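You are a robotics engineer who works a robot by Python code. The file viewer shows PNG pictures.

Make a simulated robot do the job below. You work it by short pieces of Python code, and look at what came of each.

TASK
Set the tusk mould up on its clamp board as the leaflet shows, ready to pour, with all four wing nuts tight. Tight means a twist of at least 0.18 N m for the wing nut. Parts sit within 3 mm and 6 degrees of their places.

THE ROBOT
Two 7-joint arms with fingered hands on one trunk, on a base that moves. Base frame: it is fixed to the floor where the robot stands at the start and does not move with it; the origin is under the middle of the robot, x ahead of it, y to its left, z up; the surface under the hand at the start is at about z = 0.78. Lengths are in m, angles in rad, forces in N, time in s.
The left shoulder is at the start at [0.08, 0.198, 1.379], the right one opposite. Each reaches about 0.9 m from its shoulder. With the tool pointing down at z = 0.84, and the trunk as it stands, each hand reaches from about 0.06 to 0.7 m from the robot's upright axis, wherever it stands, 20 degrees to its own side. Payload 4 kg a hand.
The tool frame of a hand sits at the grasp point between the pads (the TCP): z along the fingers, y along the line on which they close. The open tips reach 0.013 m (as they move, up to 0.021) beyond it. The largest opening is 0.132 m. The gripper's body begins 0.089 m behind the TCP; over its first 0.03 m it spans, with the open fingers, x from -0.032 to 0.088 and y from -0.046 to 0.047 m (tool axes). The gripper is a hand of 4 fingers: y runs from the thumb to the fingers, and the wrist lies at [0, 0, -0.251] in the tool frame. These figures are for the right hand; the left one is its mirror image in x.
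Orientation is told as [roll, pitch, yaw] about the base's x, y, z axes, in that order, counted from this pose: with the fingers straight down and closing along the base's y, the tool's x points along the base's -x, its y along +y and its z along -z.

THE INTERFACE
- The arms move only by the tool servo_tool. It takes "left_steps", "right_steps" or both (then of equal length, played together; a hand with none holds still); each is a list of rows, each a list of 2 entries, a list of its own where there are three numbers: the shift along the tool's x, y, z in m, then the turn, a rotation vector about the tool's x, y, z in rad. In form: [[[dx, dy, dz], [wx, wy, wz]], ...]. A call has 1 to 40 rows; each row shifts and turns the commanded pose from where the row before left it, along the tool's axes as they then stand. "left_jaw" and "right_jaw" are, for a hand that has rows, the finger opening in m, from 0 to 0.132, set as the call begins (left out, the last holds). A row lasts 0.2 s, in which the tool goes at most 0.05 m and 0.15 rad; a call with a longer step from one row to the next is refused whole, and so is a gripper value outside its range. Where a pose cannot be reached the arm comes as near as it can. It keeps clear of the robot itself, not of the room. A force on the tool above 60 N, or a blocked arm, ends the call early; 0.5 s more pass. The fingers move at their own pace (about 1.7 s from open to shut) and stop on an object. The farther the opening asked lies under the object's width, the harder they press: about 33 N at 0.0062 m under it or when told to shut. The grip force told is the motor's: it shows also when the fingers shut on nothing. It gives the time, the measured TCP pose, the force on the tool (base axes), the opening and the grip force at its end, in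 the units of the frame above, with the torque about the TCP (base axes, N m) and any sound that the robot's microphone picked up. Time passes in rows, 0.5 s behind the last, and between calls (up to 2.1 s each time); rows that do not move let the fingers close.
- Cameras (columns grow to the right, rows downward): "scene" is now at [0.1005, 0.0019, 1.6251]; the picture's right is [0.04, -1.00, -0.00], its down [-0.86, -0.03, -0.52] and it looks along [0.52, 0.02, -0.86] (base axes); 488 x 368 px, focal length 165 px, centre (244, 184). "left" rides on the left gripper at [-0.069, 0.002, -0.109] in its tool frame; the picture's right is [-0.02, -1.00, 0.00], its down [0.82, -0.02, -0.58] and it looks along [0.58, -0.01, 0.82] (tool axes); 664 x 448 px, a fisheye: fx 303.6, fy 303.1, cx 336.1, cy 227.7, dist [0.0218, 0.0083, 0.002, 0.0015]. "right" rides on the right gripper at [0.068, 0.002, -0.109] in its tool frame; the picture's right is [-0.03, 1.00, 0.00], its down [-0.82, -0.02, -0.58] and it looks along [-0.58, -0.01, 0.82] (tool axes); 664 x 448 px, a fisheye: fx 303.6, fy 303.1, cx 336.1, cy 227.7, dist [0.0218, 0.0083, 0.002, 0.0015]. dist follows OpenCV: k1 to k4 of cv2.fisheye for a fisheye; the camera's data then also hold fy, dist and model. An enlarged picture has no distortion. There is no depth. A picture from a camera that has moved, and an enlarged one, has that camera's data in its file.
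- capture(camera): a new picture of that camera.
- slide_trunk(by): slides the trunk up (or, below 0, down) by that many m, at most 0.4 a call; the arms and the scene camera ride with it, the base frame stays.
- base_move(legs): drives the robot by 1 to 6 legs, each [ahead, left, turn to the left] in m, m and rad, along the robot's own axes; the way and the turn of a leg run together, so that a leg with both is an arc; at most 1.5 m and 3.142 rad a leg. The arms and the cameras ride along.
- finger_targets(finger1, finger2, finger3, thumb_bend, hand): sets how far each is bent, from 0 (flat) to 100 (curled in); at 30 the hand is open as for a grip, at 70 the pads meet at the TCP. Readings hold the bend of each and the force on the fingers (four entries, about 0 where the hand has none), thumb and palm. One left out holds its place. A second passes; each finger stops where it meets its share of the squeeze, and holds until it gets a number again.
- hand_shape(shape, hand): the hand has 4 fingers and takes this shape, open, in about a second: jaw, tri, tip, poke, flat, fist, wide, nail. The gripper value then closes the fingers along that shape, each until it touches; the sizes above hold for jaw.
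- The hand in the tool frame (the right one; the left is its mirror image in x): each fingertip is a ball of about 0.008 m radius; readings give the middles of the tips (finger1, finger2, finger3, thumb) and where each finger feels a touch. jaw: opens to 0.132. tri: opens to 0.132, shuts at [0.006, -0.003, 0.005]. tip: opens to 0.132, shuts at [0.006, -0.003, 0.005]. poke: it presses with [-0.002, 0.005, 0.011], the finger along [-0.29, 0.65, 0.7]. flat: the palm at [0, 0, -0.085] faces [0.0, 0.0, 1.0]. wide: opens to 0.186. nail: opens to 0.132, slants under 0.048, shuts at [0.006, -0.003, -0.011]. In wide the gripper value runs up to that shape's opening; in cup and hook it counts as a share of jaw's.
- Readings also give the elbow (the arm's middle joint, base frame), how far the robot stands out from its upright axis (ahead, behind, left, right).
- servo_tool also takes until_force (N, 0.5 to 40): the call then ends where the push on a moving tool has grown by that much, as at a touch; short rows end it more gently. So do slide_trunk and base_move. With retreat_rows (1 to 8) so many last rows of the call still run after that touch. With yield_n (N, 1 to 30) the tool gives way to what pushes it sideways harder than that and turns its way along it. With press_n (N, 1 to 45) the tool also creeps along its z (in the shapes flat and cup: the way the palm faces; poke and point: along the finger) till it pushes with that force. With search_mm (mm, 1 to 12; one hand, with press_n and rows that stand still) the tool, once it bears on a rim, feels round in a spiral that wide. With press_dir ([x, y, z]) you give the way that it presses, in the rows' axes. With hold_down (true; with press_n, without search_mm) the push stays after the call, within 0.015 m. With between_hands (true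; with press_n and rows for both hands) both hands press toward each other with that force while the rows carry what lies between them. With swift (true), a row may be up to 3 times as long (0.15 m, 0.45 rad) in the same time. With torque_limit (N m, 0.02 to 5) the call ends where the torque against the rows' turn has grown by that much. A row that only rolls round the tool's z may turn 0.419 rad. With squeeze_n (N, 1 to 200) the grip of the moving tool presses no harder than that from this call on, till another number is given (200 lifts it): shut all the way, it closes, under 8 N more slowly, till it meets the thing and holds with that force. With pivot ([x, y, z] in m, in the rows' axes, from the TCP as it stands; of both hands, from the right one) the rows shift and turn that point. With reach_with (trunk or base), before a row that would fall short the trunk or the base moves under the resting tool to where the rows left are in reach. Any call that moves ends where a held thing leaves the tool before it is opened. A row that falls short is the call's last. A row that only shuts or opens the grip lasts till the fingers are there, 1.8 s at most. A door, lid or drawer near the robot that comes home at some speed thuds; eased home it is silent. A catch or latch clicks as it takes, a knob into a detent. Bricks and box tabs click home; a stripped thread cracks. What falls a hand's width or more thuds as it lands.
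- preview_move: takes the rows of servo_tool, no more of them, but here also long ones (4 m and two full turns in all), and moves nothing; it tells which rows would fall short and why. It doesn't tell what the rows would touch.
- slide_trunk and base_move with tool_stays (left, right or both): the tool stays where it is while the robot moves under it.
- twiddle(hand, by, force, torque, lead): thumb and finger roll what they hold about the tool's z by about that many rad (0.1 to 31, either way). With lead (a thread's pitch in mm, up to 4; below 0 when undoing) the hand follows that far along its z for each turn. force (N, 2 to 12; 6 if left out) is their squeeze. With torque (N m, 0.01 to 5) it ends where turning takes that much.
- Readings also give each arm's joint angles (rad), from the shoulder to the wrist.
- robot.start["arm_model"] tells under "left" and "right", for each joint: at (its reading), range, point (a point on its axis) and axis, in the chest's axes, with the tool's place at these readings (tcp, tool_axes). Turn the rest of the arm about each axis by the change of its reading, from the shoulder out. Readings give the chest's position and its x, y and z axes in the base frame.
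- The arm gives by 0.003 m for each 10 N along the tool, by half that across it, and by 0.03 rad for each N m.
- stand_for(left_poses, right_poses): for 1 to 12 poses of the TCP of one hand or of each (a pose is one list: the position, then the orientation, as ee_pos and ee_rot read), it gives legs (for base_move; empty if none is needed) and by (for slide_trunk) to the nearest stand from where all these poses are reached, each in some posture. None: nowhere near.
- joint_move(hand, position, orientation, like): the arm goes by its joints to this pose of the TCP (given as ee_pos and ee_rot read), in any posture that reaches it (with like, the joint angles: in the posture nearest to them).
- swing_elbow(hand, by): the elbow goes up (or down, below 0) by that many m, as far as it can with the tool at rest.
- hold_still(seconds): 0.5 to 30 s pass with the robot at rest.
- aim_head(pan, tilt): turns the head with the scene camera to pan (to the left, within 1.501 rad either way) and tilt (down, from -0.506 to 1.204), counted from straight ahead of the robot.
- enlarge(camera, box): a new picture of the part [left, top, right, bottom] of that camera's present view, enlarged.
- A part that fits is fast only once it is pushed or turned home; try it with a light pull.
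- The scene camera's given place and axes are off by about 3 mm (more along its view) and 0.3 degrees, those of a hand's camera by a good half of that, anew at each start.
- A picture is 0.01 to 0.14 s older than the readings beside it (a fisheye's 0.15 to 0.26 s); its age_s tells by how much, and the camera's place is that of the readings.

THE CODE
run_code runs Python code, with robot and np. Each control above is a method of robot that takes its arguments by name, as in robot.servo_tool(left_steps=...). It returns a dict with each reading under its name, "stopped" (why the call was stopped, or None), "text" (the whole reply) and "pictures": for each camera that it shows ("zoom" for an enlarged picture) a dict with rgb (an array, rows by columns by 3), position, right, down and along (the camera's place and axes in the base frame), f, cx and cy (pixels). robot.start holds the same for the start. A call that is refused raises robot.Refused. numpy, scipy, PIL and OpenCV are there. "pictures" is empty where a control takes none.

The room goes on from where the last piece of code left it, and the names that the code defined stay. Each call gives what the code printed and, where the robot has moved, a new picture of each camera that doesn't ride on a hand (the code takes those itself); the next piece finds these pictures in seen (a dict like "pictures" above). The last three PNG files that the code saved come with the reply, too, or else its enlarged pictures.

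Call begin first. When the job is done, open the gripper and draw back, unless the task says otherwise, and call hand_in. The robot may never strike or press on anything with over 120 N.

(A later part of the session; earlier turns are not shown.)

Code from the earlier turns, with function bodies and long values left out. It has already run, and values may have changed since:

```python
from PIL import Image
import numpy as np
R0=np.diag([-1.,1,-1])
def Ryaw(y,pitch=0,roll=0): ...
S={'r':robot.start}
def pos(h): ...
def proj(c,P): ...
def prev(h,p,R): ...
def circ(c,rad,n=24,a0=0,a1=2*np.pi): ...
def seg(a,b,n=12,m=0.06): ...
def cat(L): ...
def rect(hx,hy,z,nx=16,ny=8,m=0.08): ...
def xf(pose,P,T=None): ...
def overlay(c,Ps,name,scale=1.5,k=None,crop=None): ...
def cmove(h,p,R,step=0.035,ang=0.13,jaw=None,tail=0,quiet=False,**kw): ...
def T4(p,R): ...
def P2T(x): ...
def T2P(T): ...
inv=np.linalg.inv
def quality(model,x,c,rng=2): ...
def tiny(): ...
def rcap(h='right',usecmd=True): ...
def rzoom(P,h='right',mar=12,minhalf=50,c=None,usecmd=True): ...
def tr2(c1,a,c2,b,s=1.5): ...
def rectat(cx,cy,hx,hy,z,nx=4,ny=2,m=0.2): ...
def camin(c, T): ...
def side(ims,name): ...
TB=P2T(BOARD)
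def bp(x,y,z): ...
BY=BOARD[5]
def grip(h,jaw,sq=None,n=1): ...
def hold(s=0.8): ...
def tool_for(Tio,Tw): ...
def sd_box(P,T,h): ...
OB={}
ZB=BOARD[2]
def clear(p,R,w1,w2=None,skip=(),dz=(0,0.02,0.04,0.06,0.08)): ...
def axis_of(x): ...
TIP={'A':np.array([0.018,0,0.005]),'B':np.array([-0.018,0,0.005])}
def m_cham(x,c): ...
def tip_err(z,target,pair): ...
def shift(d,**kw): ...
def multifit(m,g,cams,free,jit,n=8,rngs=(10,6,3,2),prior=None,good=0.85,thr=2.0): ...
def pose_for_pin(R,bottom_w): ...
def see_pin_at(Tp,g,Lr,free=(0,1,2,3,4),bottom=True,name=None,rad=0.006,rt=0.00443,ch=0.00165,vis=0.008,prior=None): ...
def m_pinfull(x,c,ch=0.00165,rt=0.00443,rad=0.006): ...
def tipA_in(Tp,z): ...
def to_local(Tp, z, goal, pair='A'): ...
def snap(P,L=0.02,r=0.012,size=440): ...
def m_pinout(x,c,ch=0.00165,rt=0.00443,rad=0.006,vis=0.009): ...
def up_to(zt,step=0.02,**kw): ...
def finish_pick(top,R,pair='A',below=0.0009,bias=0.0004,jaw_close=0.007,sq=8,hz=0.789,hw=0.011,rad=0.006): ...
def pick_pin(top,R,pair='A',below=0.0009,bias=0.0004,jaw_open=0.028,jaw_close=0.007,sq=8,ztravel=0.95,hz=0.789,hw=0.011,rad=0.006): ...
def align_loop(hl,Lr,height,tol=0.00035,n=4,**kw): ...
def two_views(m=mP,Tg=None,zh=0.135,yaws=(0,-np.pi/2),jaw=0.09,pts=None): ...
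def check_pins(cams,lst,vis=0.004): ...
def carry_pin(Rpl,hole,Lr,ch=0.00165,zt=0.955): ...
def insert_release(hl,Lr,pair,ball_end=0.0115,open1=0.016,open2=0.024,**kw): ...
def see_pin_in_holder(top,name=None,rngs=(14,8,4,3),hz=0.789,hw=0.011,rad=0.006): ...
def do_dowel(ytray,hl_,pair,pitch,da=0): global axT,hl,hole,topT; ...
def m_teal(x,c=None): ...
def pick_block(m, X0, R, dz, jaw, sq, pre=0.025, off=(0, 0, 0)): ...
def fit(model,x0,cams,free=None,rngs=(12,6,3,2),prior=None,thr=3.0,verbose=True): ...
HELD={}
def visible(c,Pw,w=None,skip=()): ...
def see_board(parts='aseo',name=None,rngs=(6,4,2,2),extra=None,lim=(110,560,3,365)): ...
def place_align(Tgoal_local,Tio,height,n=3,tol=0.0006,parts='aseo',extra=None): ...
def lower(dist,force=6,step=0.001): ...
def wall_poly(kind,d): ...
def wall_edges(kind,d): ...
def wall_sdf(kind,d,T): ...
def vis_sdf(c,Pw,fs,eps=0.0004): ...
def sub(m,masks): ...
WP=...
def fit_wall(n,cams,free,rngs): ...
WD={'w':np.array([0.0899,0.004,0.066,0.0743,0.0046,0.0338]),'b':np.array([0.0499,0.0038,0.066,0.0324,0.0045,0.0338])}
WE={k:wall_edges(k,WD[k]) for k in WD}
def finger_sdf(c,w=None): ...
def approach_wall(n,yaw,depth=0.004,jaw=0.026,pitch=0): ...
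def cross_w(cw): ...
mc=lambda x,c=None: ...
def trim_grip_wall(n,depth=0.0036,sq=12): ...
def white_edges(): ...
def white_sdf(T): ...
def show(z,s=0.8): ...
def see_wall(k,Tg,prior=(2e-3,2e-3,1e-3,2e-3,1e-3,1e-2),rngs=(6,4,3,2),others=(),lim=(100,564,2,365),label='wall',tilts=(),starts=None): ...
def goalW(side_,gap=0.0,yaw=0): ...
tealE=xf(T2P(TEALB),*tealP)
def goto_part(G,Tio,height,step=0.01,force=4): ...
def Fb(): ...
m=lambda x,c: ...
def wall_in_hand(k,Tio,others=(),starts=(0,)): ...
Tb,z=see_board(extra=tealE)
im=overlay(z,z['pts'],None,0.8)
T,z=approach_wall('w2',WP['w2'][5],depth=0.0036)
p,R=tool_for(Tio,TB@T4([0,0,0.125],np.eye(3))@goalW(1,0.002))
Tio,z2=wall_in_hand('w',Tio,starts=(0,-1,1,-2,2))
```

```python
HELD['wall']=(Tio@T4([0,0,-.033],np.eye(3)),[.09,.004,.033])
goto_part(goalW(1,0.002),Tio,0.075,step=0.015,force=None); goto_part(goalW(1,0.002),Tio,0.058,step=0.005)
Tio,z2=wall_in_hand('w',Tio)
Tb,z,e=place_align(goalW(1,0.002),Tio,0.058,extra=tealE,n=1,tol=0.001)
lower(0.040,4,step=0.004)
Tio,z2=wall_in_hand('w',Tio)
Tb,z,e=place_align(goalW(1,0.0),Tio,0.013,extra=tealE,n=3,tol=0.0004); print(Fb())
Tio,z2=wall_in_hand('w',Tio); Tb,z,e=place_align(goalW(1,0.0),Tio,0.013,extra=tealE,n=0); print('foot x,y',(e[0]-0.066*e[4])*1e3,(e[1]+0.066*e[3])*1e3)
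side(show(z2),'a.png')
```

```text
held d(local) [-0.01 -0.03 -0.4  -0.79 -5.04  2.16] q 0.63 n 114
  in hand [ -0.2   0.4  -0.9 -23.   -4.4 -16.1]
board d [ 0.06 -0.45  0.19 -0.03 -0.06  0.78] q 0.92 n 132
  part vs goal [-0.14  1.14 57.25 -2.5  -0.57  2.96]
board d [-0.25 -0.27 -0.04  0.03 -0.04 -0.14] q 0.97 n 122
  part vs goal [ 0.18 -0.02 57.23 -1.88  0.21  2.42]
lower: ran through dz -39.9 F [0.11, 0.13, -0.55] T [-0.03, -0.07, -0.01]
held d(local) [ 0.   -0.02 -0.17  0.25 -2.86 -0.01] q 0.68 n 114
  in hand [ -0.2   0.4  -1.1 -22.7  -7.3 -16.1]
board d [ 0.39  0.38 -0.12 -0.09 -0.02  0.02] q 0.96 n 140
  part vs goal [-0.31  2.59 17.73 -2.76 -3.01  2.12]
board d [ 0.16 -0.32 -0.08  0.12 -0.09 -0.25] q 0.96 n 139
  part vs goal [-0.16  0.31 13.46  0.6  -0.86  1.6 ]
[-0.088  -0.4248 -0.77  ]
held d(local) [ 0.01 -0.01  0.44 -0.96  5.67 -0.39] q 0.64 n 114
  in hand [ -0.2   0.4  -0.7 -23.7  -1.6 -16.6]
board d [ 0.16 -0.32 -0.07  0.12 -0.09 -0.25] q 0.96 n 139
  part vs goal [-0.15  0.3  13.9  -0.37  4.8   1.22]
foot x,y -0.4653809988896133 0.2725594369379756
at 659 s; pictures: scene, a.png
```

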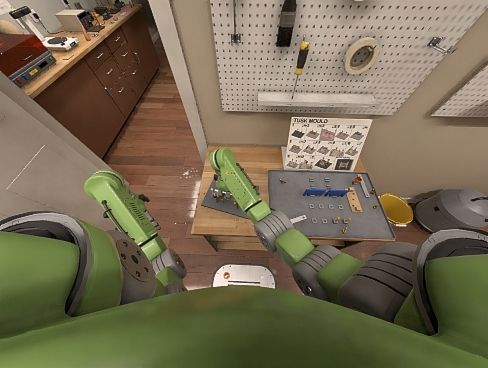

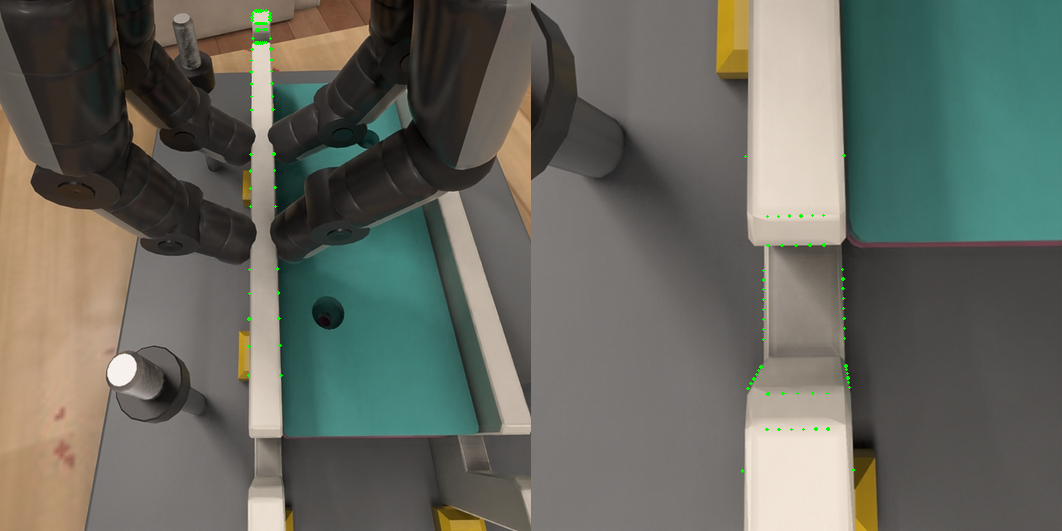

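```python
lower(0.0165,6); print('F board',Fb(),S['r']['right_finger forces'],S['r'].get('right_touch'))
Tio,z2=wall_in_hand('w',Tio)
Tb,z,e=place_align(goalW(1,0),Tio,0,extra=tealE,n=0); tiny()
```

```text
>> ["stopped in row 11 (right hand): the force on the tool changed by as much as was asked; the commanded pose now lies on the row's line, as far along as the tool got"]
lower: stopped dz -7.3 F [-0.44, 0.26, -0.77] T [-0.05, -0.02, -0.03]
F board [ 0.1435  0.4905 -0.77  ] [15.5, 16.0, 16.0, 0.1, 15.6, 0.0] [[0.0182, 0.0031, 0.0044], [-0.0177, 0.0036, 0.0046], [-0.0186, -0.004, 0.0052], [0.0182, -0.0043, 0.0045]]
held d(local) [-0.02  0.04  0.28  0.3   1.16  1.32] q 0.64 n 114
  in hand [ -0.2   0.4  -0.4 -23.4  -0.4 -15.3]
board d [-0.32  0.13 -0.55  0.03 -0.14  0.54] q 0.99 n 131
  part vs goal [-0.05  0.22  6.76 -0.93  5.96  2.83]
at 662 s; pictures: scene, t.png
```

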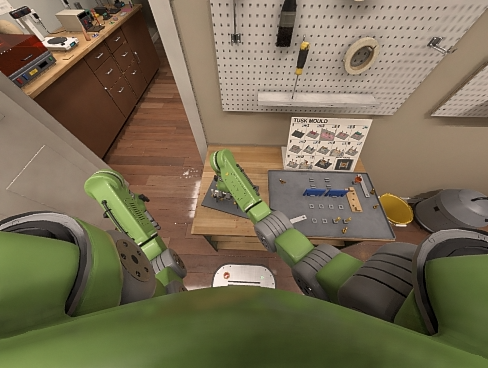

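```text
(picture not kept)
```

```python
def Tb_(): return TB[:3,:3].T@np.array(S['r']['right_wrist_torque'])
for i in range(2):
    shift([0,0,-0.001],quiet=True); hold(0.6); print('F',Fb(),'T',Tb_(),pos('right'))
    if Fb()[2]>2: break
tiny()
```

```text
F [-0.0846 -0.0731 -0.62  ] T [ 0.0171 -0.0266 -0.02  ] [0.567  0.3788 0.8718]
F [-0.1945  0.1156 -0.52  ] T [-0.0291 -0.0074 -0.02  ] [0.5691 0.3774 0.8697]
at 664 s; pictures: scene, t.png
```

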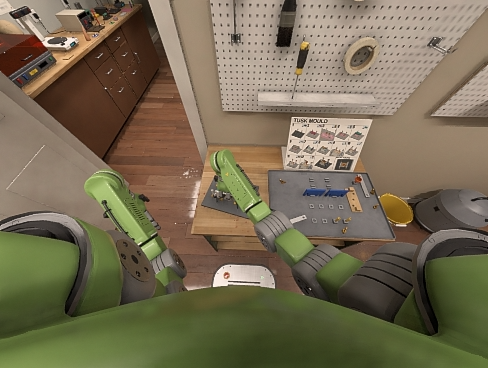

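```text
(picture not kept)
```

```python
lower(0.008,6); print('F board',Fb(),Tb_(),S['r']['right_finger forces'],S['r'].get('right_touch'))
Tio,z2=wall_in_hand('w',Tio)
Tb,z,e=place_align(goalW(1,0),Tio,0,extra=tealE,n=0); tiny()
```

```text
>> ["stopped in row 9 (right hand): the force on the tool changed by as much as was asked; the commanded pose now lies on the row's line, as far along as the tool got"]
lower: stopped dz -3.4 F [-0.47, -0.13, 0.52] T [0.01, 0.01, 0.0]
F board [-0.2419  0.4234  0.52  ] [ 0.0122 -0.0072  0.    ] [16.2, 16.0, 16.0, 0.1, 16.2, 0.0] [[0.0185, 0.0041, 0.0049], [-0.0177, 0.0042, 0.0053], [-0.0185, -0.0046, 0.005], [0.0188, -0.0046, 0.0046]]
held d(local) [-0.   -0.02 -0.2   1.84  0.8   0.72] q 0.63 n 115
  in hand [ -0.2   0.4  -0.6 -21.5   0.4 -14.6]
board d [-0.33  0.45 -0.18 -0.02 -0.07  0.66] q 0.97 n 129
  part vs goal [ 0.11 -0.06  0.78  0.79  7.9   3.79]
at 667 s; pictures: scene, t.png
```

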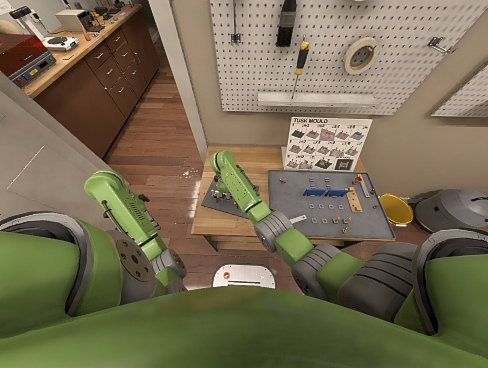

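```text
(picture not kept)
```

```python
grip('right',0.022); HELD.clear()
shift([0,0,0.02],step=0.004,quiet=True); up_to(ZB+0.15)
OB['wallN']=white_sdf(TB@goalW(1))
R=Ryaw(BY-np.pi/2,-0.2); cmove('right',bp(0,0.0,0.15),R,quiet=True,jaw=0.132); hold(0.9)
Tb,z=see_board(extra=tealE); ims=[]; WB={}
for s,o in((-1,'wallN'),(1,'wallF')):
    T,z2,q=see_wall('w',TB@goalW(s),prior=(1e-3,1e-3,1e-3,5e-3,5e-3,5e-3),starts=(0,),others=[OB['teal'],OB['pink'],OB[o]]+[OB[k] for k in OB if k.startswith(('stud','collar'))])
    WB[s]=T2P(inv(Tb)@z['tool']@inv(z2['tool'])@T); print('wall in board',np.round(WB[s]*1e3,2))
overlay(z2,z2['pts'],'a.png',1.4)
```

```text
right t 668.5 p [0.5679 0.3796 0.8649] rpy [0.024 0.005 1.342] F [-0.2, -0.3, 0.1] T [0.04, -0.02, -0.01] w 0.0216 g 0.0 stop None
  fingers [0.0, 0.1, 0.3, 0.1, 0.1, 0.0] [[0.0178, 0.0184, 0.0045], [-0.0183, 0.019, 0.0063], [-0.0178, -0.0187, 0.0042], [0.0177, -0.0186, 0.0054]] [None, None, [-0.0234, -0.0182, 0.0157], None]
board d [-0.17  0.17  0.04 -0.01  0.05  0.21] q 0.89 n 307
wall d(local) [ 0.33  0.27 -0.15 -6.63 -2.27  1.85] q 0.53 n 149
wall in board [  0.2  -32.43  67.01  -6.63  -2.32   1.64]
wall d(local) [ 0.73  0.25 -0.49 -4.86  0.7   3.46] q 0.6 n 177
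wall in board [ 0.61 32.55 66.67 -4.86  0.65  3.25]
at 675 s; pictures: scene, a.png
```

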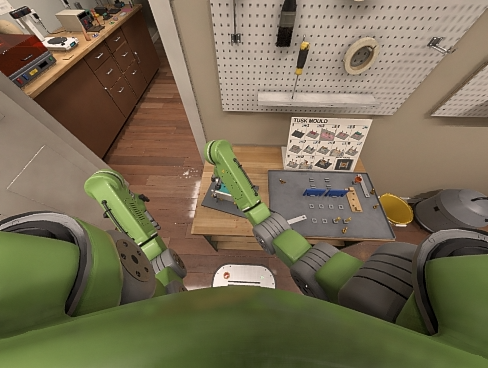

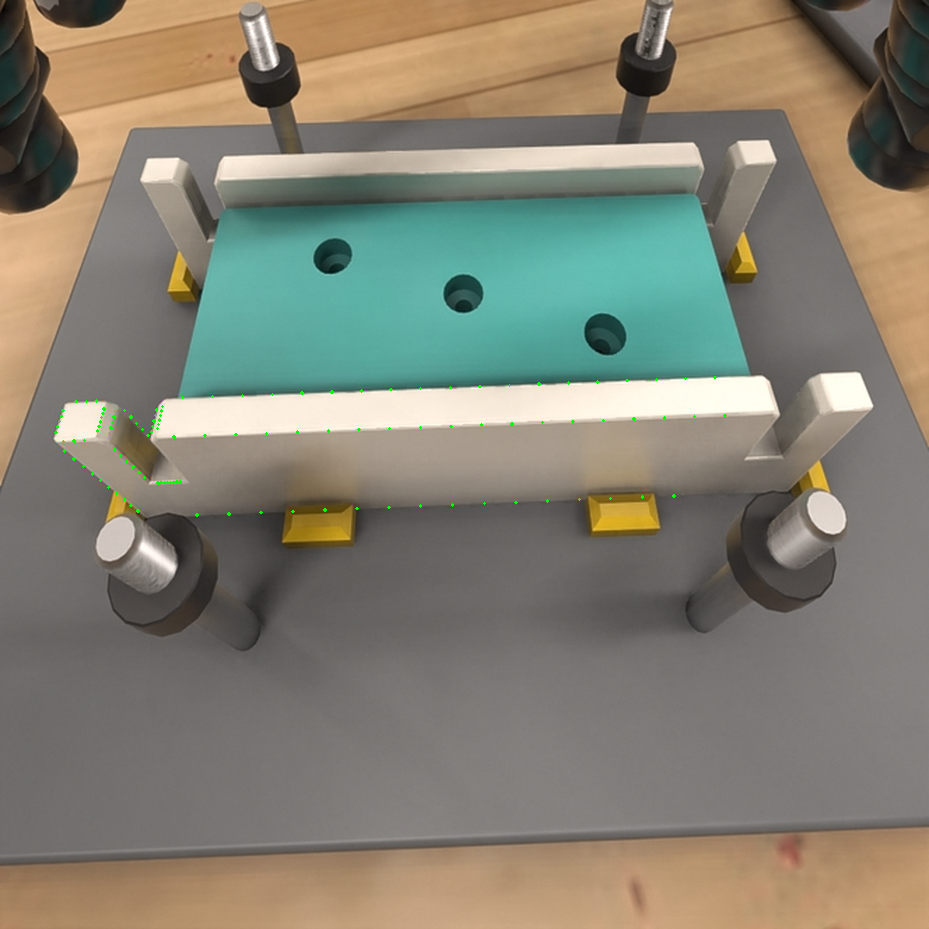

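```python
def blue_edges():
    hl,ht,H,sc,sw,sd=WD['b']; L=[]
    for s in(-1,1):
        y=s*ht; L.append(seg([-hl,y,0],[hl,y,0],24,0.03))
        for e in(-1,1):
            L.append(seg([e*hl,y,0],[e*hl,y,-H],14,0.06))
            for xx in(sc-sw,sc+sw): L.append(seg([e*xx,y,-H+sd],[e*xx,y,-H+0.002],5,0.15))
            L.append(seg([e*(sc-sw),y,-H+sd],[e*(sc+sw),y,-H+sd],3,0.25)); L.append(seg([e*(sc+sw+0.002),y,-H],[e*hl,y,-H],3,0.25))
        L.append(seg([-sc+sw+.002,y,-H],[sc-sw-.002,y,-H],8,0.08))
    for e in(-1,1):
        for zz in(0,-H): L.append(seg([e*hl,-ht,zz],[e*hl,ht,zz],8,0.22))
    return cat(L)
WD['b'][1]=0.0039; WE['b']=blue_edges()
T,z=approach_wall('b1',WP['b1'][5],depth=0.0036); overlay(z,z['pts'],'a.png',1.3)
```

```text
clear (np.float64(46.4), 'tray_b2', 'A2')
wall d(local) [ 0.74  0.01 -0.6   0.68 -0.69 -1.72] q 0.93 n 101
  left [  1.49  -0.38 -20.39]
wall d(local) [ 0.63  0.01 -0.11 -0.43 -0.66 -1.12] q 0.84 n 100
  left [ 0.41  0.9  -0.54]
wall d(local) [ 0.24 -0.03 -0.63 -0.47 -0.3  -0.48] q 0.87 n 100
  left [-0.51 -0.02  0.14]
at 685 s; pictures: scene, a.png
```

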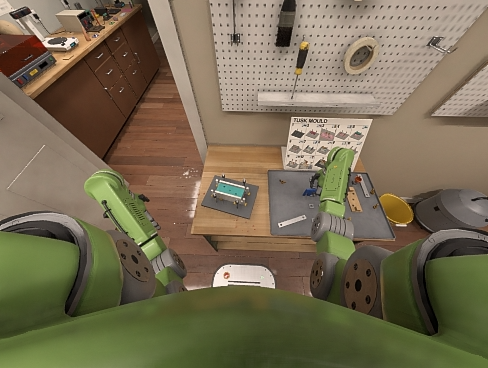

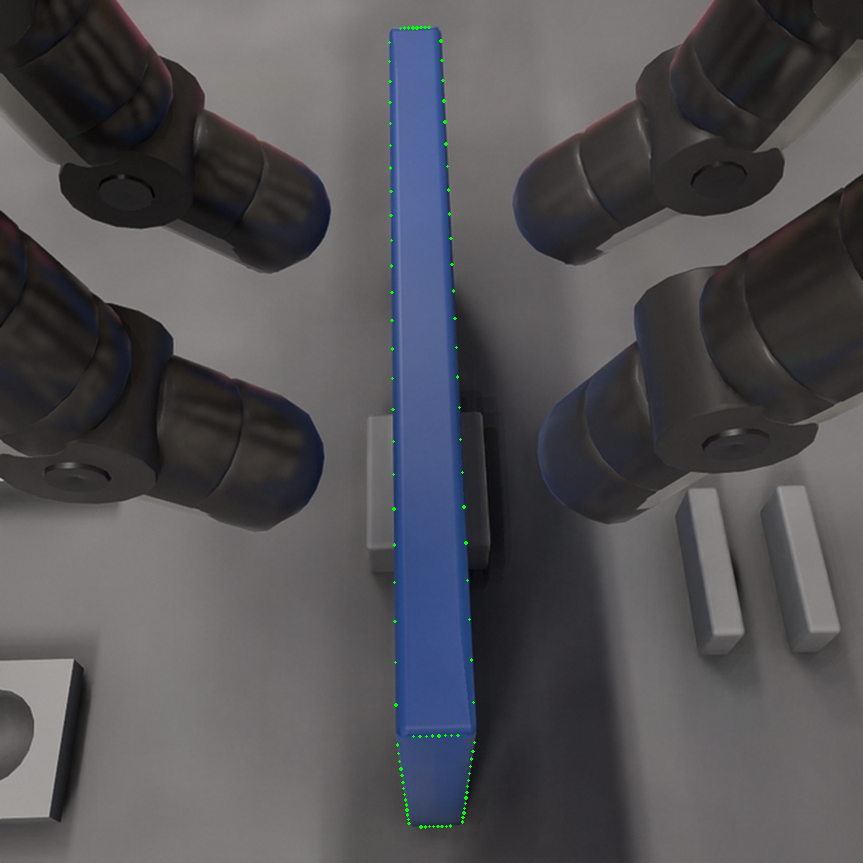

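```python
def goalB(xb): return P2T(np.array([xb,0.00005,0.0012+0.066,0,0,-np.pi/2]))
def whiteE(s):
    L=[]; hl,ht,H,sc,sw,sd=WD['w']; cw=0.0019
    for y in(-ht,ht):
        L.append(seg([-sc+sw+cw,y,0],[sc-sw-cw,y,0],16,0.03))
    return xf(WB[s]*[1,1,1,0,0,1],*cat(L))
WB[-1]=np.array([0.00017,-0.0326,0.0672,0,0,0.0008]); WB[1]=np.array([0.0005,0.03255,0.0672,0,0,0.003])
refE=cat([tealE])
def take_blue(n,xb,gap):
    global Tio
    Tio=trim_grip_wall(n,sq=14); print(np.round(T2P(T4([0,0,0],R0)@Tio)*1e3,1))
    r=shift([0,0,0.016],step=0.002,until_force=6,quiet=True)
    shift([0,0,0.07],step=0.012,quiet=True); OB.pop('tray_'+n); up_to(0.99)
    p,R=tool_for(Tio,TB@T4([0,0,0.125],np.eye(3))@goalB(xb+gap)); cmove('right',p,R,step=0.025,ang=0.08,quiet=True); hold(0.6)
    Tio,z2=wall_in_hand('b',Tio,starts=(0,-1,1))
    HELD['wall']=(Tio@T4([0,0,-.033],np.eye(3)),[.05,.004,.033])
    goto_part(goalB(xb+gap),Tio,0.085,step=0.015,force=None); goto_part(goalB(xb+gap),Tio,0.070,step=0.005)
    Tio,z2=wall_in_hand('b',Tio)
    Tb,z,e=place_align(goalB(xb+gap),Tio,0.069,extra=refE,n=3,tol=0.0004)
    return z,z2,e
def foot(e): print('  foot along, across',np.round([(e[0]-0.066*e[4])*1e3,(e[1]+0.066*e[3])*1e3],2))
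z,z2,e=take_blue('b1',0.0747,0.0005); foot(e); side([overlay(z,z['pts'],None,1)]+show(z2,1),'a.png')
```

```text
wall d(local) [ 0.24 -0.03 -0.63 -0.48 -0.27 -0.47] q 0.85 n 100
  left [-0.51 -0.01  0.13]
right t 686.3 p [ 0.6254 -0.0784  0.8502] rpy [ 0.005 -0.005  1.578] F [0.0, 0.3, -0.7] T [-0.04, -0.01, 0.0] w 0.0046 g 14.3 stop None
  fingers [12.0, 12.4, 12.0, 0.0, 12.6, 0.1] [[0.0176, 0.0094, 0.0048], [-0.0177, 0.0083, 0.0052], [-0.0187, -0.0103, 0.005], [0.0176, -0.0084, 0.005]] [[0.0194, 0.0051, 0.0049], [-0.0177, 0.0039, 0.0049], [-0.0196, -0.0053, 0.0049], [0.0171, -0.0026, 0.0039]]
wall d(local) [ -0.01  -0.34   0.85   0.37  -0.69 -27.2 ] q 0.39 n 88
[  0.1   0.2  -0.2  -5.5   4.1 -26.6]
held d(local) [ 0.48 -0.09 -0.14  8.98  0.07 -9.73] q 0.96 n 89
  in hand [  0.5   0.1  -0.4   3.5   4.1 -36.3]
held d(local) [ 0.03  0.17 -0.07 -6.12  2.89  0.95] q 0.97 n 90
  in hand [  0.6   0.2  -0.4  -2.7   7.  -35.3]
board d [-0.05  0.31  0.2  -0.03  0.06  0.19] q 0.95 n 201
  part vs goal [ 0.45 -0.96 69.55 -3.27  4.78 -4.04]
board d [-0.19  0.55  0.07 -0.02  0.06  0.18] q 0.94 n 202
  part vs goal [ 0.53 -0.97 69.61 -3.24  4.7  -3.99]
board d [-0.34  0.67  0.11 -0.02  0.02 -0.1 ] q 0.96 n 202
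  part vs goal [ 0.55  0.09 68.56 -1.66 -2.37  4.53]
board d [ 0.28  0.43  0.05  0.05 -0.03  0.66] q 0.95 n 199
  part vs goal [-0.17 -0.1  69.53 -0.97 -1.45  5.37]
  foot along, across [-0.08 -0.16]
at 704 s; pictures: scene, a.png
```

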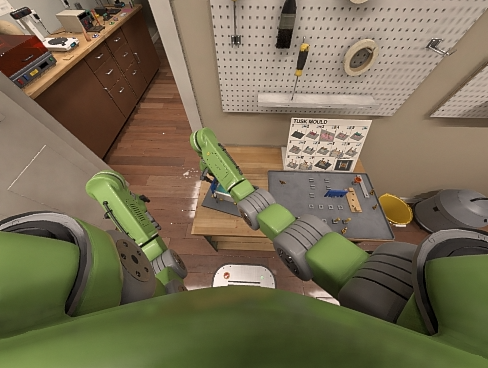

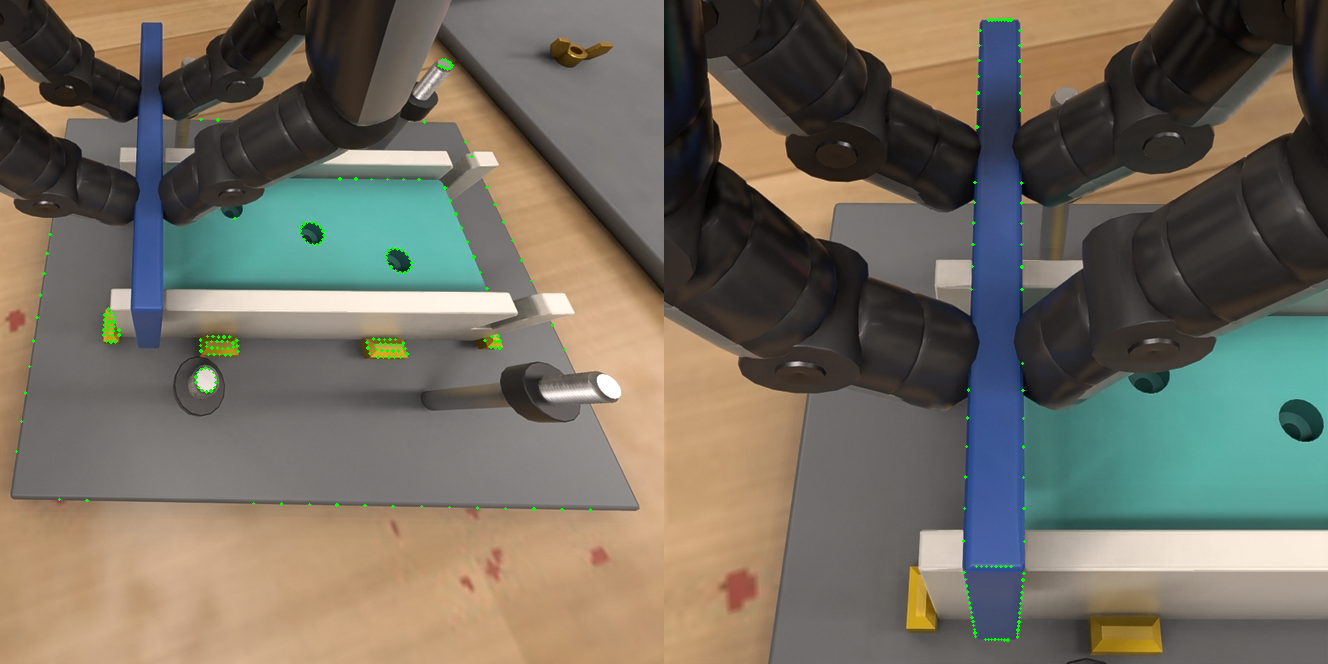

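```python
def blue_state(xb):
    global Tio
    Tio,z2=wall_in_hand('b',Tio,others=[OB['wallN'],OB['wallF'],OB['teal']]); Tb,z,e=place_align(goalB(xb),Tio,0,extra=refE,n=0); foot(e); print('  F',Fb(),'T',Tb_()); return z2,e
xb=0.0747
st=lower(0.028,4,step=0.002); z2,e=blue_state(xb)
if not st:
    Tb,z,e=place_align(goalB(xb),Tio,0.038,extra=refE,n=2,tol=0.0004); foot(e)
    st=lower(0.036,5,step=0.002); z2,e=blue_state(xb)
side(show(z2),'a.png')
```

```text
lower: ran through dz -27.4 F [-0.03, -0.21, -0.27] T [0.0, -0.01, -0.01]
held d(local) [ 0.02  0.01 -0.09 -0.42  5.16 -5.56] q 0.9 n 91
  in hand [  0.6   0.3  -0.5  -3.1  12.2 -40.9]
board d [-0.64  0.32  0.53  0.03  0.    0.49] q 0.92 n 204
  part vs goal [ 0.04  0.32 40.88 -1.83  3.7  -0.26]
  foot along, across [-0.21  0.2 ]
  F [-0.2109 -0.0227 -0.27  ] T [-0.0097 -0.0025 -0.01  ]
board d [-0.65  0.32  0.54  0.03  0.01  0.5 ] q 0.92 n 204
  part vs goal [ 0.04  0.32 40.87 -1.82  3.7  -0.28]
board d [-0.53  0.58 -0.21  0.08 -0.08  0.37] q 0.93 n 202
  part vs goal [ 0.29  0.38 38.81 -1.03  4.51 -0.25]
board d [-0.58  0.52 -0.34  0.07 -0.07  0.44] q 0.92 n 202
  part vs goal [ 0.27  0.37 38.74 -1.07  4.54 -0.33]
  foot along, across [-0.03  0.3 ]
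lower: ran through dz -36.9 F [0.29, 0.03, -0.35] T [-0.02, -0.02, 0.05]
held d(local) [ 0.12  0.01  0.23 -3.56  0.37  2.42] q 0.86 n 91
  in hand [  0.7   0.3  -0.3  -6.7  12.6 -38.5]
board d [-0.06  0.14 -0.03 -0.   -0.07  0.54] q 0.93 n 175
  part vs goal [-0.11  0.67  2.04 -5.12  4.03  2.47]
  foot along, across [-0.38  0.33]
  F [ 0.1006 -0.2737 -0.35  ] T [-0.0243  0.0145  0.05  ]
at 715 s; pictures: scene, a.png
```

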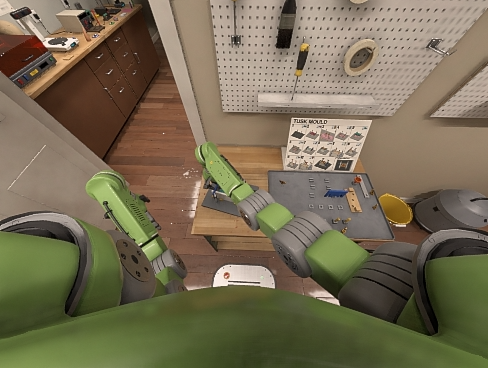

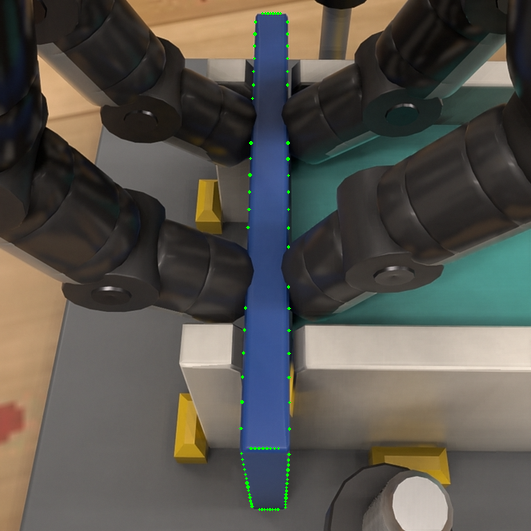

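```python
lower(0.0013,4); grip('right',0.02); HELD.clear()
shift([0,0,0.02],step=0.004,quiet=True); shift([0,0,0.04],step=0.02,quiet=True); hold(0.7)
def check_blue(xb):
    Tb,z=see_board(extra=refE); T,z2,q=see_wall('b',TB@goalB(xb),prior=(1e-3,1e-3,1e-3,1e-2,3e-3,1e-2),starts=(0,),others=[OB['wallN'],OB['wallF'],OB['teal']])
    e=T2P(inv(Tb)@z['tool']@inv(z2['tool'])@T); print('blue in board',np.round(e*1e3,2)); return z2
zc=check_blue(xb); OB['blueL']=wall_sdf('b',WD['b'],TB@goalB(xb))
up_to(0.97); T,z=approach_wall('b2',WP['b2'][5],depth=0.0036)
xb=-0.0743
z,z2,e=take_blue('b2',xb,-0.0005); foot(e); side(show(zc)+show(z2),'a.png')
```

```text
lower: ran through dz -2.2 F [0.0, 0.0, -0.41] T [-0.03, -0.02, 0.04]
right t 717.9 p [0.6176 0.4437 0.8648] rpy [ 0.002 -0.008 -0.207] F [0.4, 1.5, -0.8] T [0.02, 0.06, 0.02] w 0.0201 g 0.0 stop None
  fingers [0.1, 0.1, 0.0, 0.0, 0.0, 0.1] [[0.0185, 0.0179, 0.0054], [-0.0179, 0.0178, 0.0049], [-0.018, -0.0175, 0.0046], [0.0188, -0.0182, 0.0055]] None
board d [ 0.24 -0.03 -0.45  0.06 -0.04  0.51] q 0.93 n 206
wall d(local) [-0.03  0.02 -0.37  0.44  1.28  5.57] q 0.84 n 101
blue in board [   74.69     0.29    67.28     0.4      1.22 -1565.74]
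clear (np.float64(97.3), 'tray_v2', 'A1')
wall d(local) [ 0.14  0.1  -0.53  1.03 -0.33 -0.56] q 0.91 n 100
  left [  0.44   0.44 -19.23]
wall d(local) [-0.42  0.47  0.12  0.14 -0.64 -0.59] q 0.93 n 100
  left [-0.43 -0.33 -0.11]
wall d(local) [-0.43  0.47  0.13  0.14 -0.67 -0.64] q 0.92 n 100
  left [-0.43 -0.33 -0.1 ]
right t 733.3 p [ 0.6241 -0.1991  0.8512] rpy [0.003 0.    1.579] F [0.4, 0.3, 0.3] T [-0.02, 0.0, -0.02] w 0.0038 g 13.9 stop None
  fingers [13.0, 12.9, 12.8, 0.0, 13.3, 0.1] [[0.018, 0.0097, 0.0054], [-0.0173, 0.009, 0.005], [-0.0186, -0.0095, 0.0047], [0.0178, -0.0086, 0.0049]] [[0.0177, 0.0041, 0.0048], [-0.0177, 0.0039, 0.0048], [-0.0185, -0.0039, 0.0045], [0.018, -0.0039, 0.005]]
wall d(local) [-0.28  0.42  0.82  3.34 -0.86 -1.51] q 0.78 n 88
[-0.3  0.7 -0.4  1.9 -1.  -3.2]
held d(local) [ 0.48  0.05 -0.53 -1.59  6.57 -3.47] q 0.94 n 90
  in hand [ 0.2  0.8 -0.9  0.3  5.5 -6.6]
held d(local) [ 0.17  0.03  0.02 -2.98 -0.42  1.85] q 0.9 n 89
  in hand [ 0.4  0.8 -0.9 -2.7  5.1 -4.8]
board d [-0.18  1.11 -0.35  0.08  0.06 -0.54] q 0.96 n 209
  part vs goal [ 1.29 -1.29 69.7  -2.21  4.41 -2.04]
board d [-0.09 -0.94 -0.07  0.06  0.07 -0.36] q 0.98 n 207
  part vs goal [ 0.94  0.04 69.   -2.56  4.1  -2.02]
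board d [-0.33 -0.62 -0.1   0.09  0.09 -0.57] q 0.96 n 213
  part vs goal [ 0.15 -0.2  69.18 -2.73  4.84 -1.87]
  foot along, across [-0.17 -0.38]
at 751 s; pictures: scene, a.png
```

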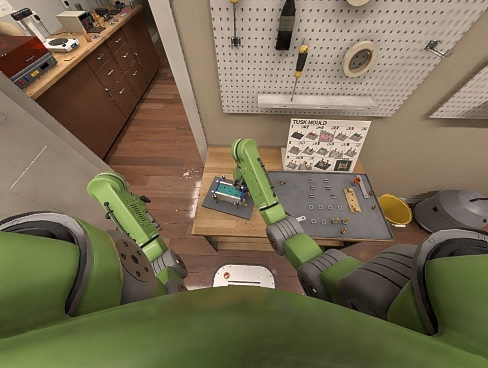

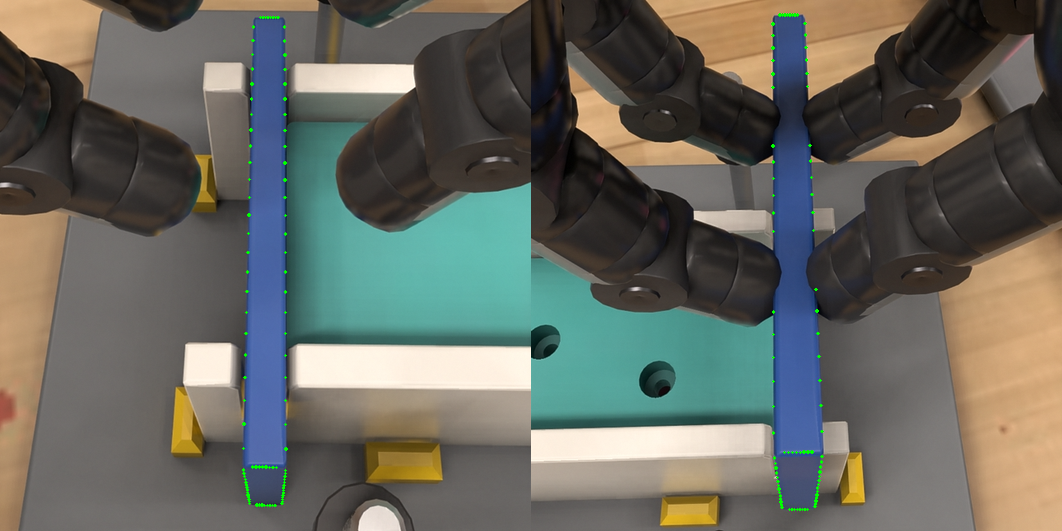

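```python
st=lower(0.028,4,step=0.002); z2,e=blue_state(xb)
if not st:
    Tb,z,e=place_align(goalB(xb),Tio,0.038,extra=refE,n=2,tol=0.0004); foot(e)
    st=lower(e[2]-0.002,5,step=0.002); z2,e=blue_state(xb)
side(show(z2),'a.png')
```

```text
lower: ran through dz -28.6 F [-0.18, -0.15, -0.46] T [0.0, 0.01, 0.02]
held d(local) [ 0.   -0.    0.01 -0.02 -0.37  1.1 ] q 0.89 n 89
  in hand [ 0.4  0.8 -0.9 -2.7  4.8 -3.7]
board d [ 0.27 -0.58  0.34 -0.01  0.07 -0.59] q 0.97 n 204
  part vs goal [ 0.19 -0.85 41.18 -2.62  3.3  -0.73]
  foot along, across [-0.03 -1.02]
  F [-0.1897  0.1375 -0.46  ] T [0.0097 0.0025 0.02  ]
board d [ 0.27 -0.58  0.34 -0.01  0.07 -0.59] q 0.97 n 204
  part vs goal [ 0.19 -0.85 41.18 -2.62  3.3  -0.72]
board d [ 0.26  0.04 -0.9   0.    0.06 -0.57] q 0.97 n 203
  part vs goal [-0.08  0.01 38.22 -2.39  3.4  -0.88]
  foot along, across [-0.31 -0.15]
lower: ran through dz -37.0 F [0.02, 0.05, 0.0] T [0.03, 0.0, 0.0]
held d(local) [-0.22  0.05  0.03 -3.42 -5.28 -3.27] q 0.84 n 89
  in hand [ 0.2  0.8 -0.9 -6.1 -0.5 -6.9]
board d [-0.6  -0.77 -0.67  0.09  0.04  0.8 ] q 0.87 n 179
  part vs goal [ 0.34 -0.46  2.22 -4.36 -8.98 -2.32]
  foot along, across [ 0.94 -0.75]
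  F [ 0.0534 -0.0071  0.    ] T [ 0.0074 -0.0291  0.    ]
at 761 s; pictures: scene, a.png
```

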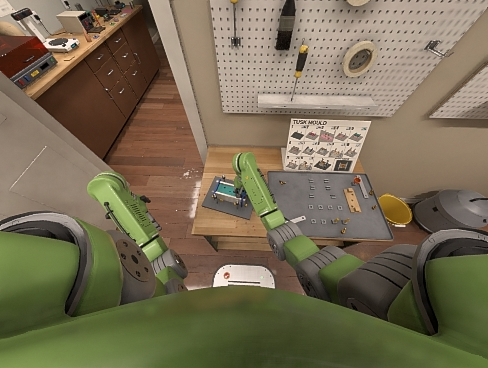

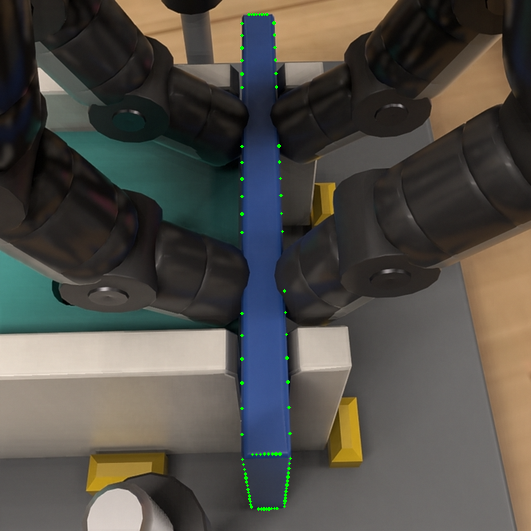

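```python
lower(0.0018,4); grip('right',0.02); HELD.clear()
shift([0,0,0.02],step=0.004,quiet=True); shift([0,0,0.04],step=0.02,quiet=True); hold(0.7)
zc=check_blue(xb); OB['blueR']=wall_sdf('b',WD['b'],TB@goalB(xb))
up_to(0.97); cmove('right',[0.55,-0.1,0.95],Ryaw(0),quiet=True,jaw=0.11)
wg=np.array([0.603,-0.298,0.79]); wbx=np.array([wg+[i*0.072,j*0.03,k] for i in(-1,1) for j in(-1,1) for k in(-0.005,0.022)])
VO=[]
for yaw,pi in [(0,-0.05),(1.4,-0.1),(-1.3,-0.1)]:
    R=Ryaw(yaw,pi); p=wg-R@np.array([-0.015,0,0.115]); t=prev('right',p,R)
    if 'every row' not in t: print(yaw,t[:200]); continue
    cmove('right',p,R,quiet=True); hold(0.9); VO.append(rzoom(wbx,mar=10))
side([Image.fromarray(v['rgb']).rotate(180) for v in VO[:2]],'a.png')
```

```text
lower: ran through dz -2.4 F [0.32, 0.2, 0.62] T [0.02, 0.02, 0.02]
right t 763.2 p [0.5809 0.2961 0.8646] rpy [ 0.002 -0.008 -0.242] F [0.2, -0.7, 0.3] T [0.01, -0.02, 0.0] w 0.0209 g 0.0 stop None
  fingers [0.0, 0.0, 0.0, 0.0, 0.1, 0.0] [[0.0177, 0.0174, 0.0046], [-0.018, 0.018, 0.0048], [-0.0174, -0.0179, 0.0054], [0.019, -0.0183, 0.0051]] None
board d [-0.32 -0.4  -0.2   0.05  0.03  1.01] q 0.89 n 228
wall d(local) [-0.07 -1.09 -0.25 -0.43  0.67 -0.76] q 0.91 n 100
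blue in board [  -74.92    -0.02    67.15    -0.4      0.62 -1572.57]
at 783 s; pictures: scene, a.png
```

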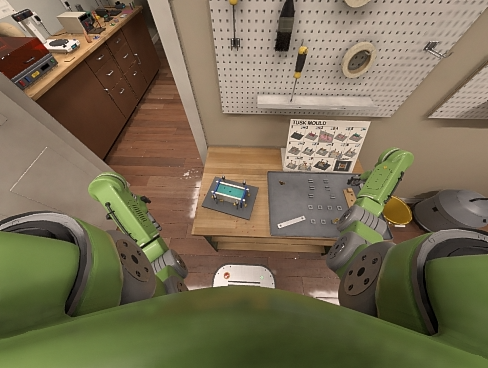

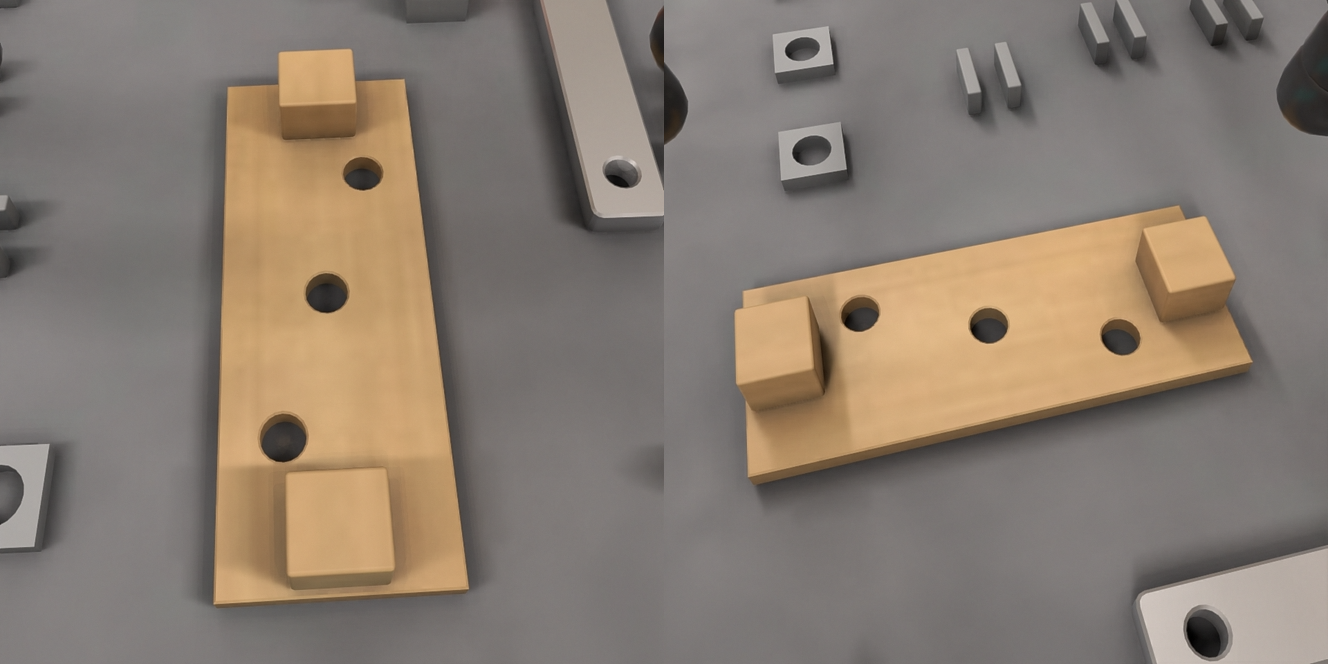

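```python
c0,e=tr2(VO[0],(326,293),VO[1],(988-664,325),1); print(c0,e); print(tr2(VO[0],(317,77),VO[1],(1186-664,252),1),tr2(VO[0],(338,519),VO[1],(777-664,341),1))
def wood_prims(d):
    hx,hy,a,b,r1,bx,bh,bw,bz=d
    L=rect(hx,hy,0)+[circ([a,-b,0],r1,16),circ([-a,b,0],r1,16),circ([0,0,0],r1,16)]
    for s in(-1,1): L+=rectat(s*bx,0,bh,bw,bz,8,8,0.12)
    return cat(L)
mw=lambda x,c=None: xf(x[:6],*wood_prims(x[6:]))
def wood_sdf(T,d,th=0.006):
    hx,hy,a,b,r1,bx,bh,bw,bz=d
    return lambda P:np.minimum(sd_box(P,T@T4([0,0,-th/2],np.eye(3)),np.array([hx,hy,th/2])),np.minimum(*[sd_box(P,T@T4([s*bx,0,bz/2],np.eye(3)),np.array([bh,bw,bz/2])) for s in(-1,1)]))
x0=np.r_[c0,0,0,0.008,0.069,0.0275,0.036,0.012,0.0053,0.058,0.01,0.01,0.02]
masks={id(c):vis_sdf(c,mw(x0)[0]+[0,0,0.0003],[wood_sdf(P2T(x0),x0[6:])]) for c in VO}
x=fit(sub(mw,masks),x0,VO,free=[0,1,2,5]+list(range(6,15)),rngs=(10,6,3,2),thr=1.5); print(np.round(x*1e3,2),[quality(sub(mw,masks),x,c,3) for c in VO])
WOOD=x[:6].copy(); WDD=x[6:].copy()
cc=camin(VO[1],P2T(WOOD)); print(fit(lambda x,c:seg([-.06,-WDD[1],x[0]],[.06,-WDD[1],x[0]],14),[-0.006],[cc],rngs=(5,3)))
side([overlay(c,sub(mw,masks)(x,c)[0],None,0.8) for c in VO[:2]],'a.png')
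```

```text
[ 0.6035 -0.2984  0.791 ] [0.17, 0.17]
(array([ 0.6609, -0.2975,  0.8099]), [0.26, 0.26]) (array([ 0.5462, -0.2995,  0.8071]), [0.26, 0.26])
fit n 393 of 460 med px 0.45 x [ 0.6038 -0.2983  0.7906  0.      0.      0.0183  0.0698  0.0275  0.0361  0.012   0.0056  0.0583  0.0098  0.0106  0.0178]
[ 603.76 -298.31  790.6     0.      0.     18.33   69.78   27.52   36.11   11.96    5.59   58.31    9.79   10.64   17.84] [np.float64(0.3269230769230769), np.float64(0.7763157894736842), np.float64(0.48026315789473684)]
fit n 14 of 14 med px 0.04 x [-0.0061]
[-0.0061]
at 783 s; pictures: a.png
```

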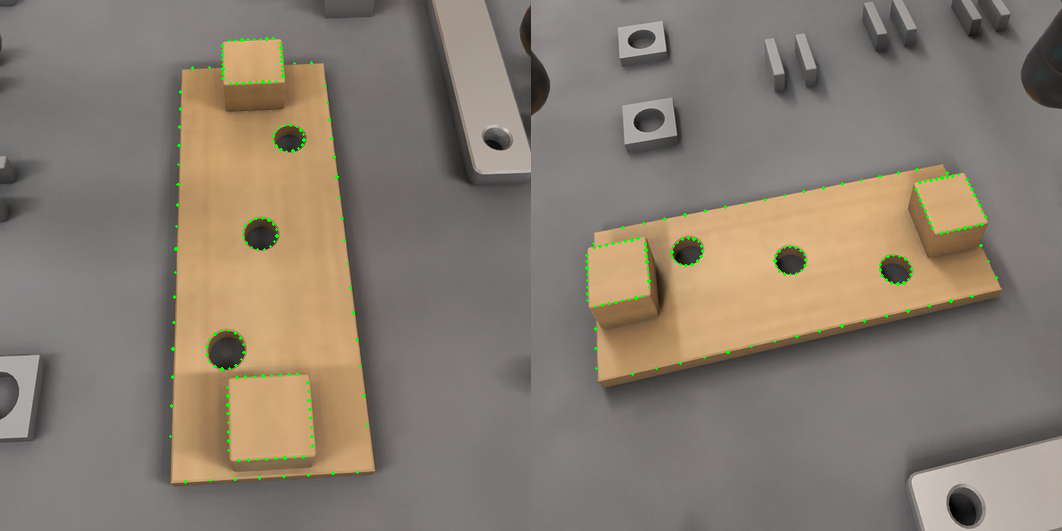

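```python
cams=[]
for c in VO:
    ms=sub(mw,masks); x=fit(ms,np.r_[WOOD,WDD],[c],free=[0,1,2,5],rngs=(5,3,2),thr=1.5,verbose=False); cc=camin(c,P2T(x)); masks[id(cc)]=masks[id(c)]; cams.append(cc); print(np.round(x[:6]*1e3,2))
x=fit(sub(mw,masks),np.r_[np.zeros(6),WDD],cams,free=list(range(6,15)),rngs=(3,2),thr=1.5); print(np.round(x[6:]*1e3,2),[quality(sub(mw,masks),x,c,3) for c in cams]); WDD=x[6:]
R=Ryaw(BY); p=bp(-0.058,0,0.0595+0.018-0.006)-R@TIP['A']
for w in(0.018,0.028,0.032): print(w,clear(p,R,w,w,skip=('teal',)))
print(clear(p,R,0.018,0.0,skip=('teal',)))
```

```text
[ 603.78 -298.65  790.14    0.      0.     17.98]
[ 603.93 -298.12  790.38    0.      0.     18.4 ]
[ 605.1  -298.61  789.85    0.      0.     18.03]
fit n 460 of 460 med px 0.12 x [0.     0.     0.     0.     0.     0.     0.0697 0.0276 0.0361 0.012  0.0056 0.0583 0.0098 0.0108 0.0179]
[69.73 27.59 36.1  12.03  5.57 58.27  9.81 10.76 17.94] [np.float64(0.9743589743589743), np.float64(0.993421052631579), np.float64(0.9736842105263158)]
0.018 (np.float64(3.3), 'wallF', 'A2')
0.028 (np.float64(-0.2), 'wallF', 'B2')
0.032 (np.float64(-1.8), 'wallF', 'A2')
(np.float64(3.3), 'wallF', 'A2')
at 783 s; pictures: none, as the robot has not moved
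```

```python
WOOD=np.array([0.6042,-0.2985,0.7901,0,0,0.018]); woodP=wood_prims(WDD)
def see_model(PT,sdf,Tg,prior,label='obj',others=(),rngs=(8,5,3,2),lim=(100,564,2,365),jit=(.001,.001,0,0,0,0),n=3,thr=1.5,w=None,good=0.85):
    c=rcap(); P,T=PT; Pw=xf(T2P(Tg),P); uv=proj(c,Pw)
    ok=vis_sdf(c,Pw+[0,0,0.0002],[sdf(Tg),finger_sdf(c,w)]+list(others))&(uv[:,0]>lim[0])&(uv[:,0]<lim[1])&(uv[:,1]>lim[2])&(uv[:,1]<lim[3])
    z=rzoom(Pw[ok],c=c,mar=6); m=lambda x,c=None: xf(T2P(Tg@P2T(x)),P[ok],T[ok])
    x,q=multifit(m,np.zeros(6),[z],range(6),jit,rngs=rngs,prior=prior,n=n,good=good,thr=thr)
    print(label,'d(local)',np.round(x*1e3,2),'q',round(q,2),'n',ok.sum()); z['pts']=m(x)[0]
    return Tg@P2T(x),z,q
wsdf=lambda T:wood_sdf(T,WDD)
PR_TRAY=(2e-3,2e-3,6e-4,1e-3,1e-3,1e-2); PR_HELD=(2e-3,2e-3,1e-3,3e-2,5e-2,5e-2)
def approach_pinch(PT,sdf,T0,gl,R,pair,jaw,hover=0.022,ztravel=0.93,tol=0.0005):
    gw=(T0@np.r_[gl,1])[:3]; up_to(ztravel); p=gw-R@TIP[pair]
    cmove('right',[p[0],p[1],ztravel],R,jaw=jaw,quiet=True); cmove('right',p+[0,0,hover],R,step=0.015,quiet=True); hold(0.7)
    for it in range(4):
        T,z,q=see_model(PT,sdf,T0,PR_TRAY)
        if q<0.5: overlay(z,z['pts'],'a.png',1); raise Exception('not there')
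        d=tip_err(z,(T@np.r_[gl,1])[:3],pair); print('  left',np.round(d*1e3,2))
        if np.abs(d).max()<tol or it==3: break
        r=shift(d if it==0 else d*0.7,step=0.005,until_force=4,quiet=True); hold(0.6)
        if r['stopped']: raise Exception('touched')
    return T,z
def held(PT,sdf,Tio,others=(),**kw):
    T,z,q=see_model(PT,sdf,rcap()['tool']@Tio,PR_HELD,label='held',others=others,**kw); Tn=inv(z['tool'])@T
    print('  in hand',np.round(T2P(T4([0,0,0],R0)@Tn)*1e3,1)); return Tn,z
gl=np.array([-0.0583,0,0.0179-0.0045])
T,z=approach_pinch(woodP,wsdf,P2T(WOOD),gl,Ryaw(0.018),'A',0.036)
Tio=inv(z['tool'])@T; print(np.round(T2P(T4([0,0,0],R0)@Tio)*1e3,1))
grip('right',0.010,25,3); hold(0.6); Tio,z=held(woodP,wsdf,Tio)
shift([0,0,0.006],step=0.002,quiet=True); hold(0.6); Tio,z=held(woodP,wsdf,Tio)
hold(2); Tio,z=held(woodP,wsdf,Tio); print(S['r']['right_finger forces'],S['r']['right_mean force']); overlay(z,z['pts'],'a.png',1)
```

```text
obj d(local) [ 0.18  0.42  0.65  0.16 -0.44  1.31] q 0.85 n 141
  left [  1.08   1.24 -19.76]
obj d(local) [ 0.86  0.4   0.7  -0.01 -0.04  0.96] q 0.78 n 140
  left [0.47 0.76 0.02]
obj d(local) [ 0.17  0.46  0.96  0.01 -0.08  1.79] q 0.78 n 140
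  left [-0.32 -0.57  0.2 ]
obj d(local) [ 0.93  1.12  1.6   0.04 -0.16  1.69] q 0.75 n 140
  left [ 0.18 -0.03  0.14]
[ 40.6   0.1 -17.9  -1.5  -5.3   3.4]
right t 794.3 p [ 0.5644 -0.2986  0.8099] rpy [0.002 0.005 0.016] F [0.1, -0.2, 0.2] T [0.01, 0.02, 0.0] w 0.0173 g 25.0 stop None
  fingers [22.6, 0.0, 0.0, 0.0, 22.8, 0.1] [[0.0176, 0.0162, 0.0039], [-0.0182, 0.0053, -0.0007], [-0.0179, -0.0061, -0.0001], [0.0166, -0.0153, 0.0041]] [[0.0177, 0.0109, 0.0038], None, None, [0.0183, -0.0107, 0.0039]]
held d(local) [-0.13  0.32  0.92  3.88 10.21 -3.1 ] q 0.72 n 127
  in hand [ 40.4   0.5 -17.    2.3   4.9   0.2]
held d(local) [-0.53  0.21 -2.79 -1.07 44.83  0.83] q 0.71 n 129
  in hand [ 39.9   0.7 -19.8   1.3  49.7   1.2]
held d(local) [ 0.14  0.03 -0.19 -0.83 -1.32 -0.34] q 0.7 n 128
  in hand [ 40.    0.7 -20.    0.4  48.4   0.8]
[22.5, 0.1, 0.1, 0.0, 22.6, 0.1] [-0.07, 0.02, -0.48]
at 799 s; pictures: scene, a.png
```

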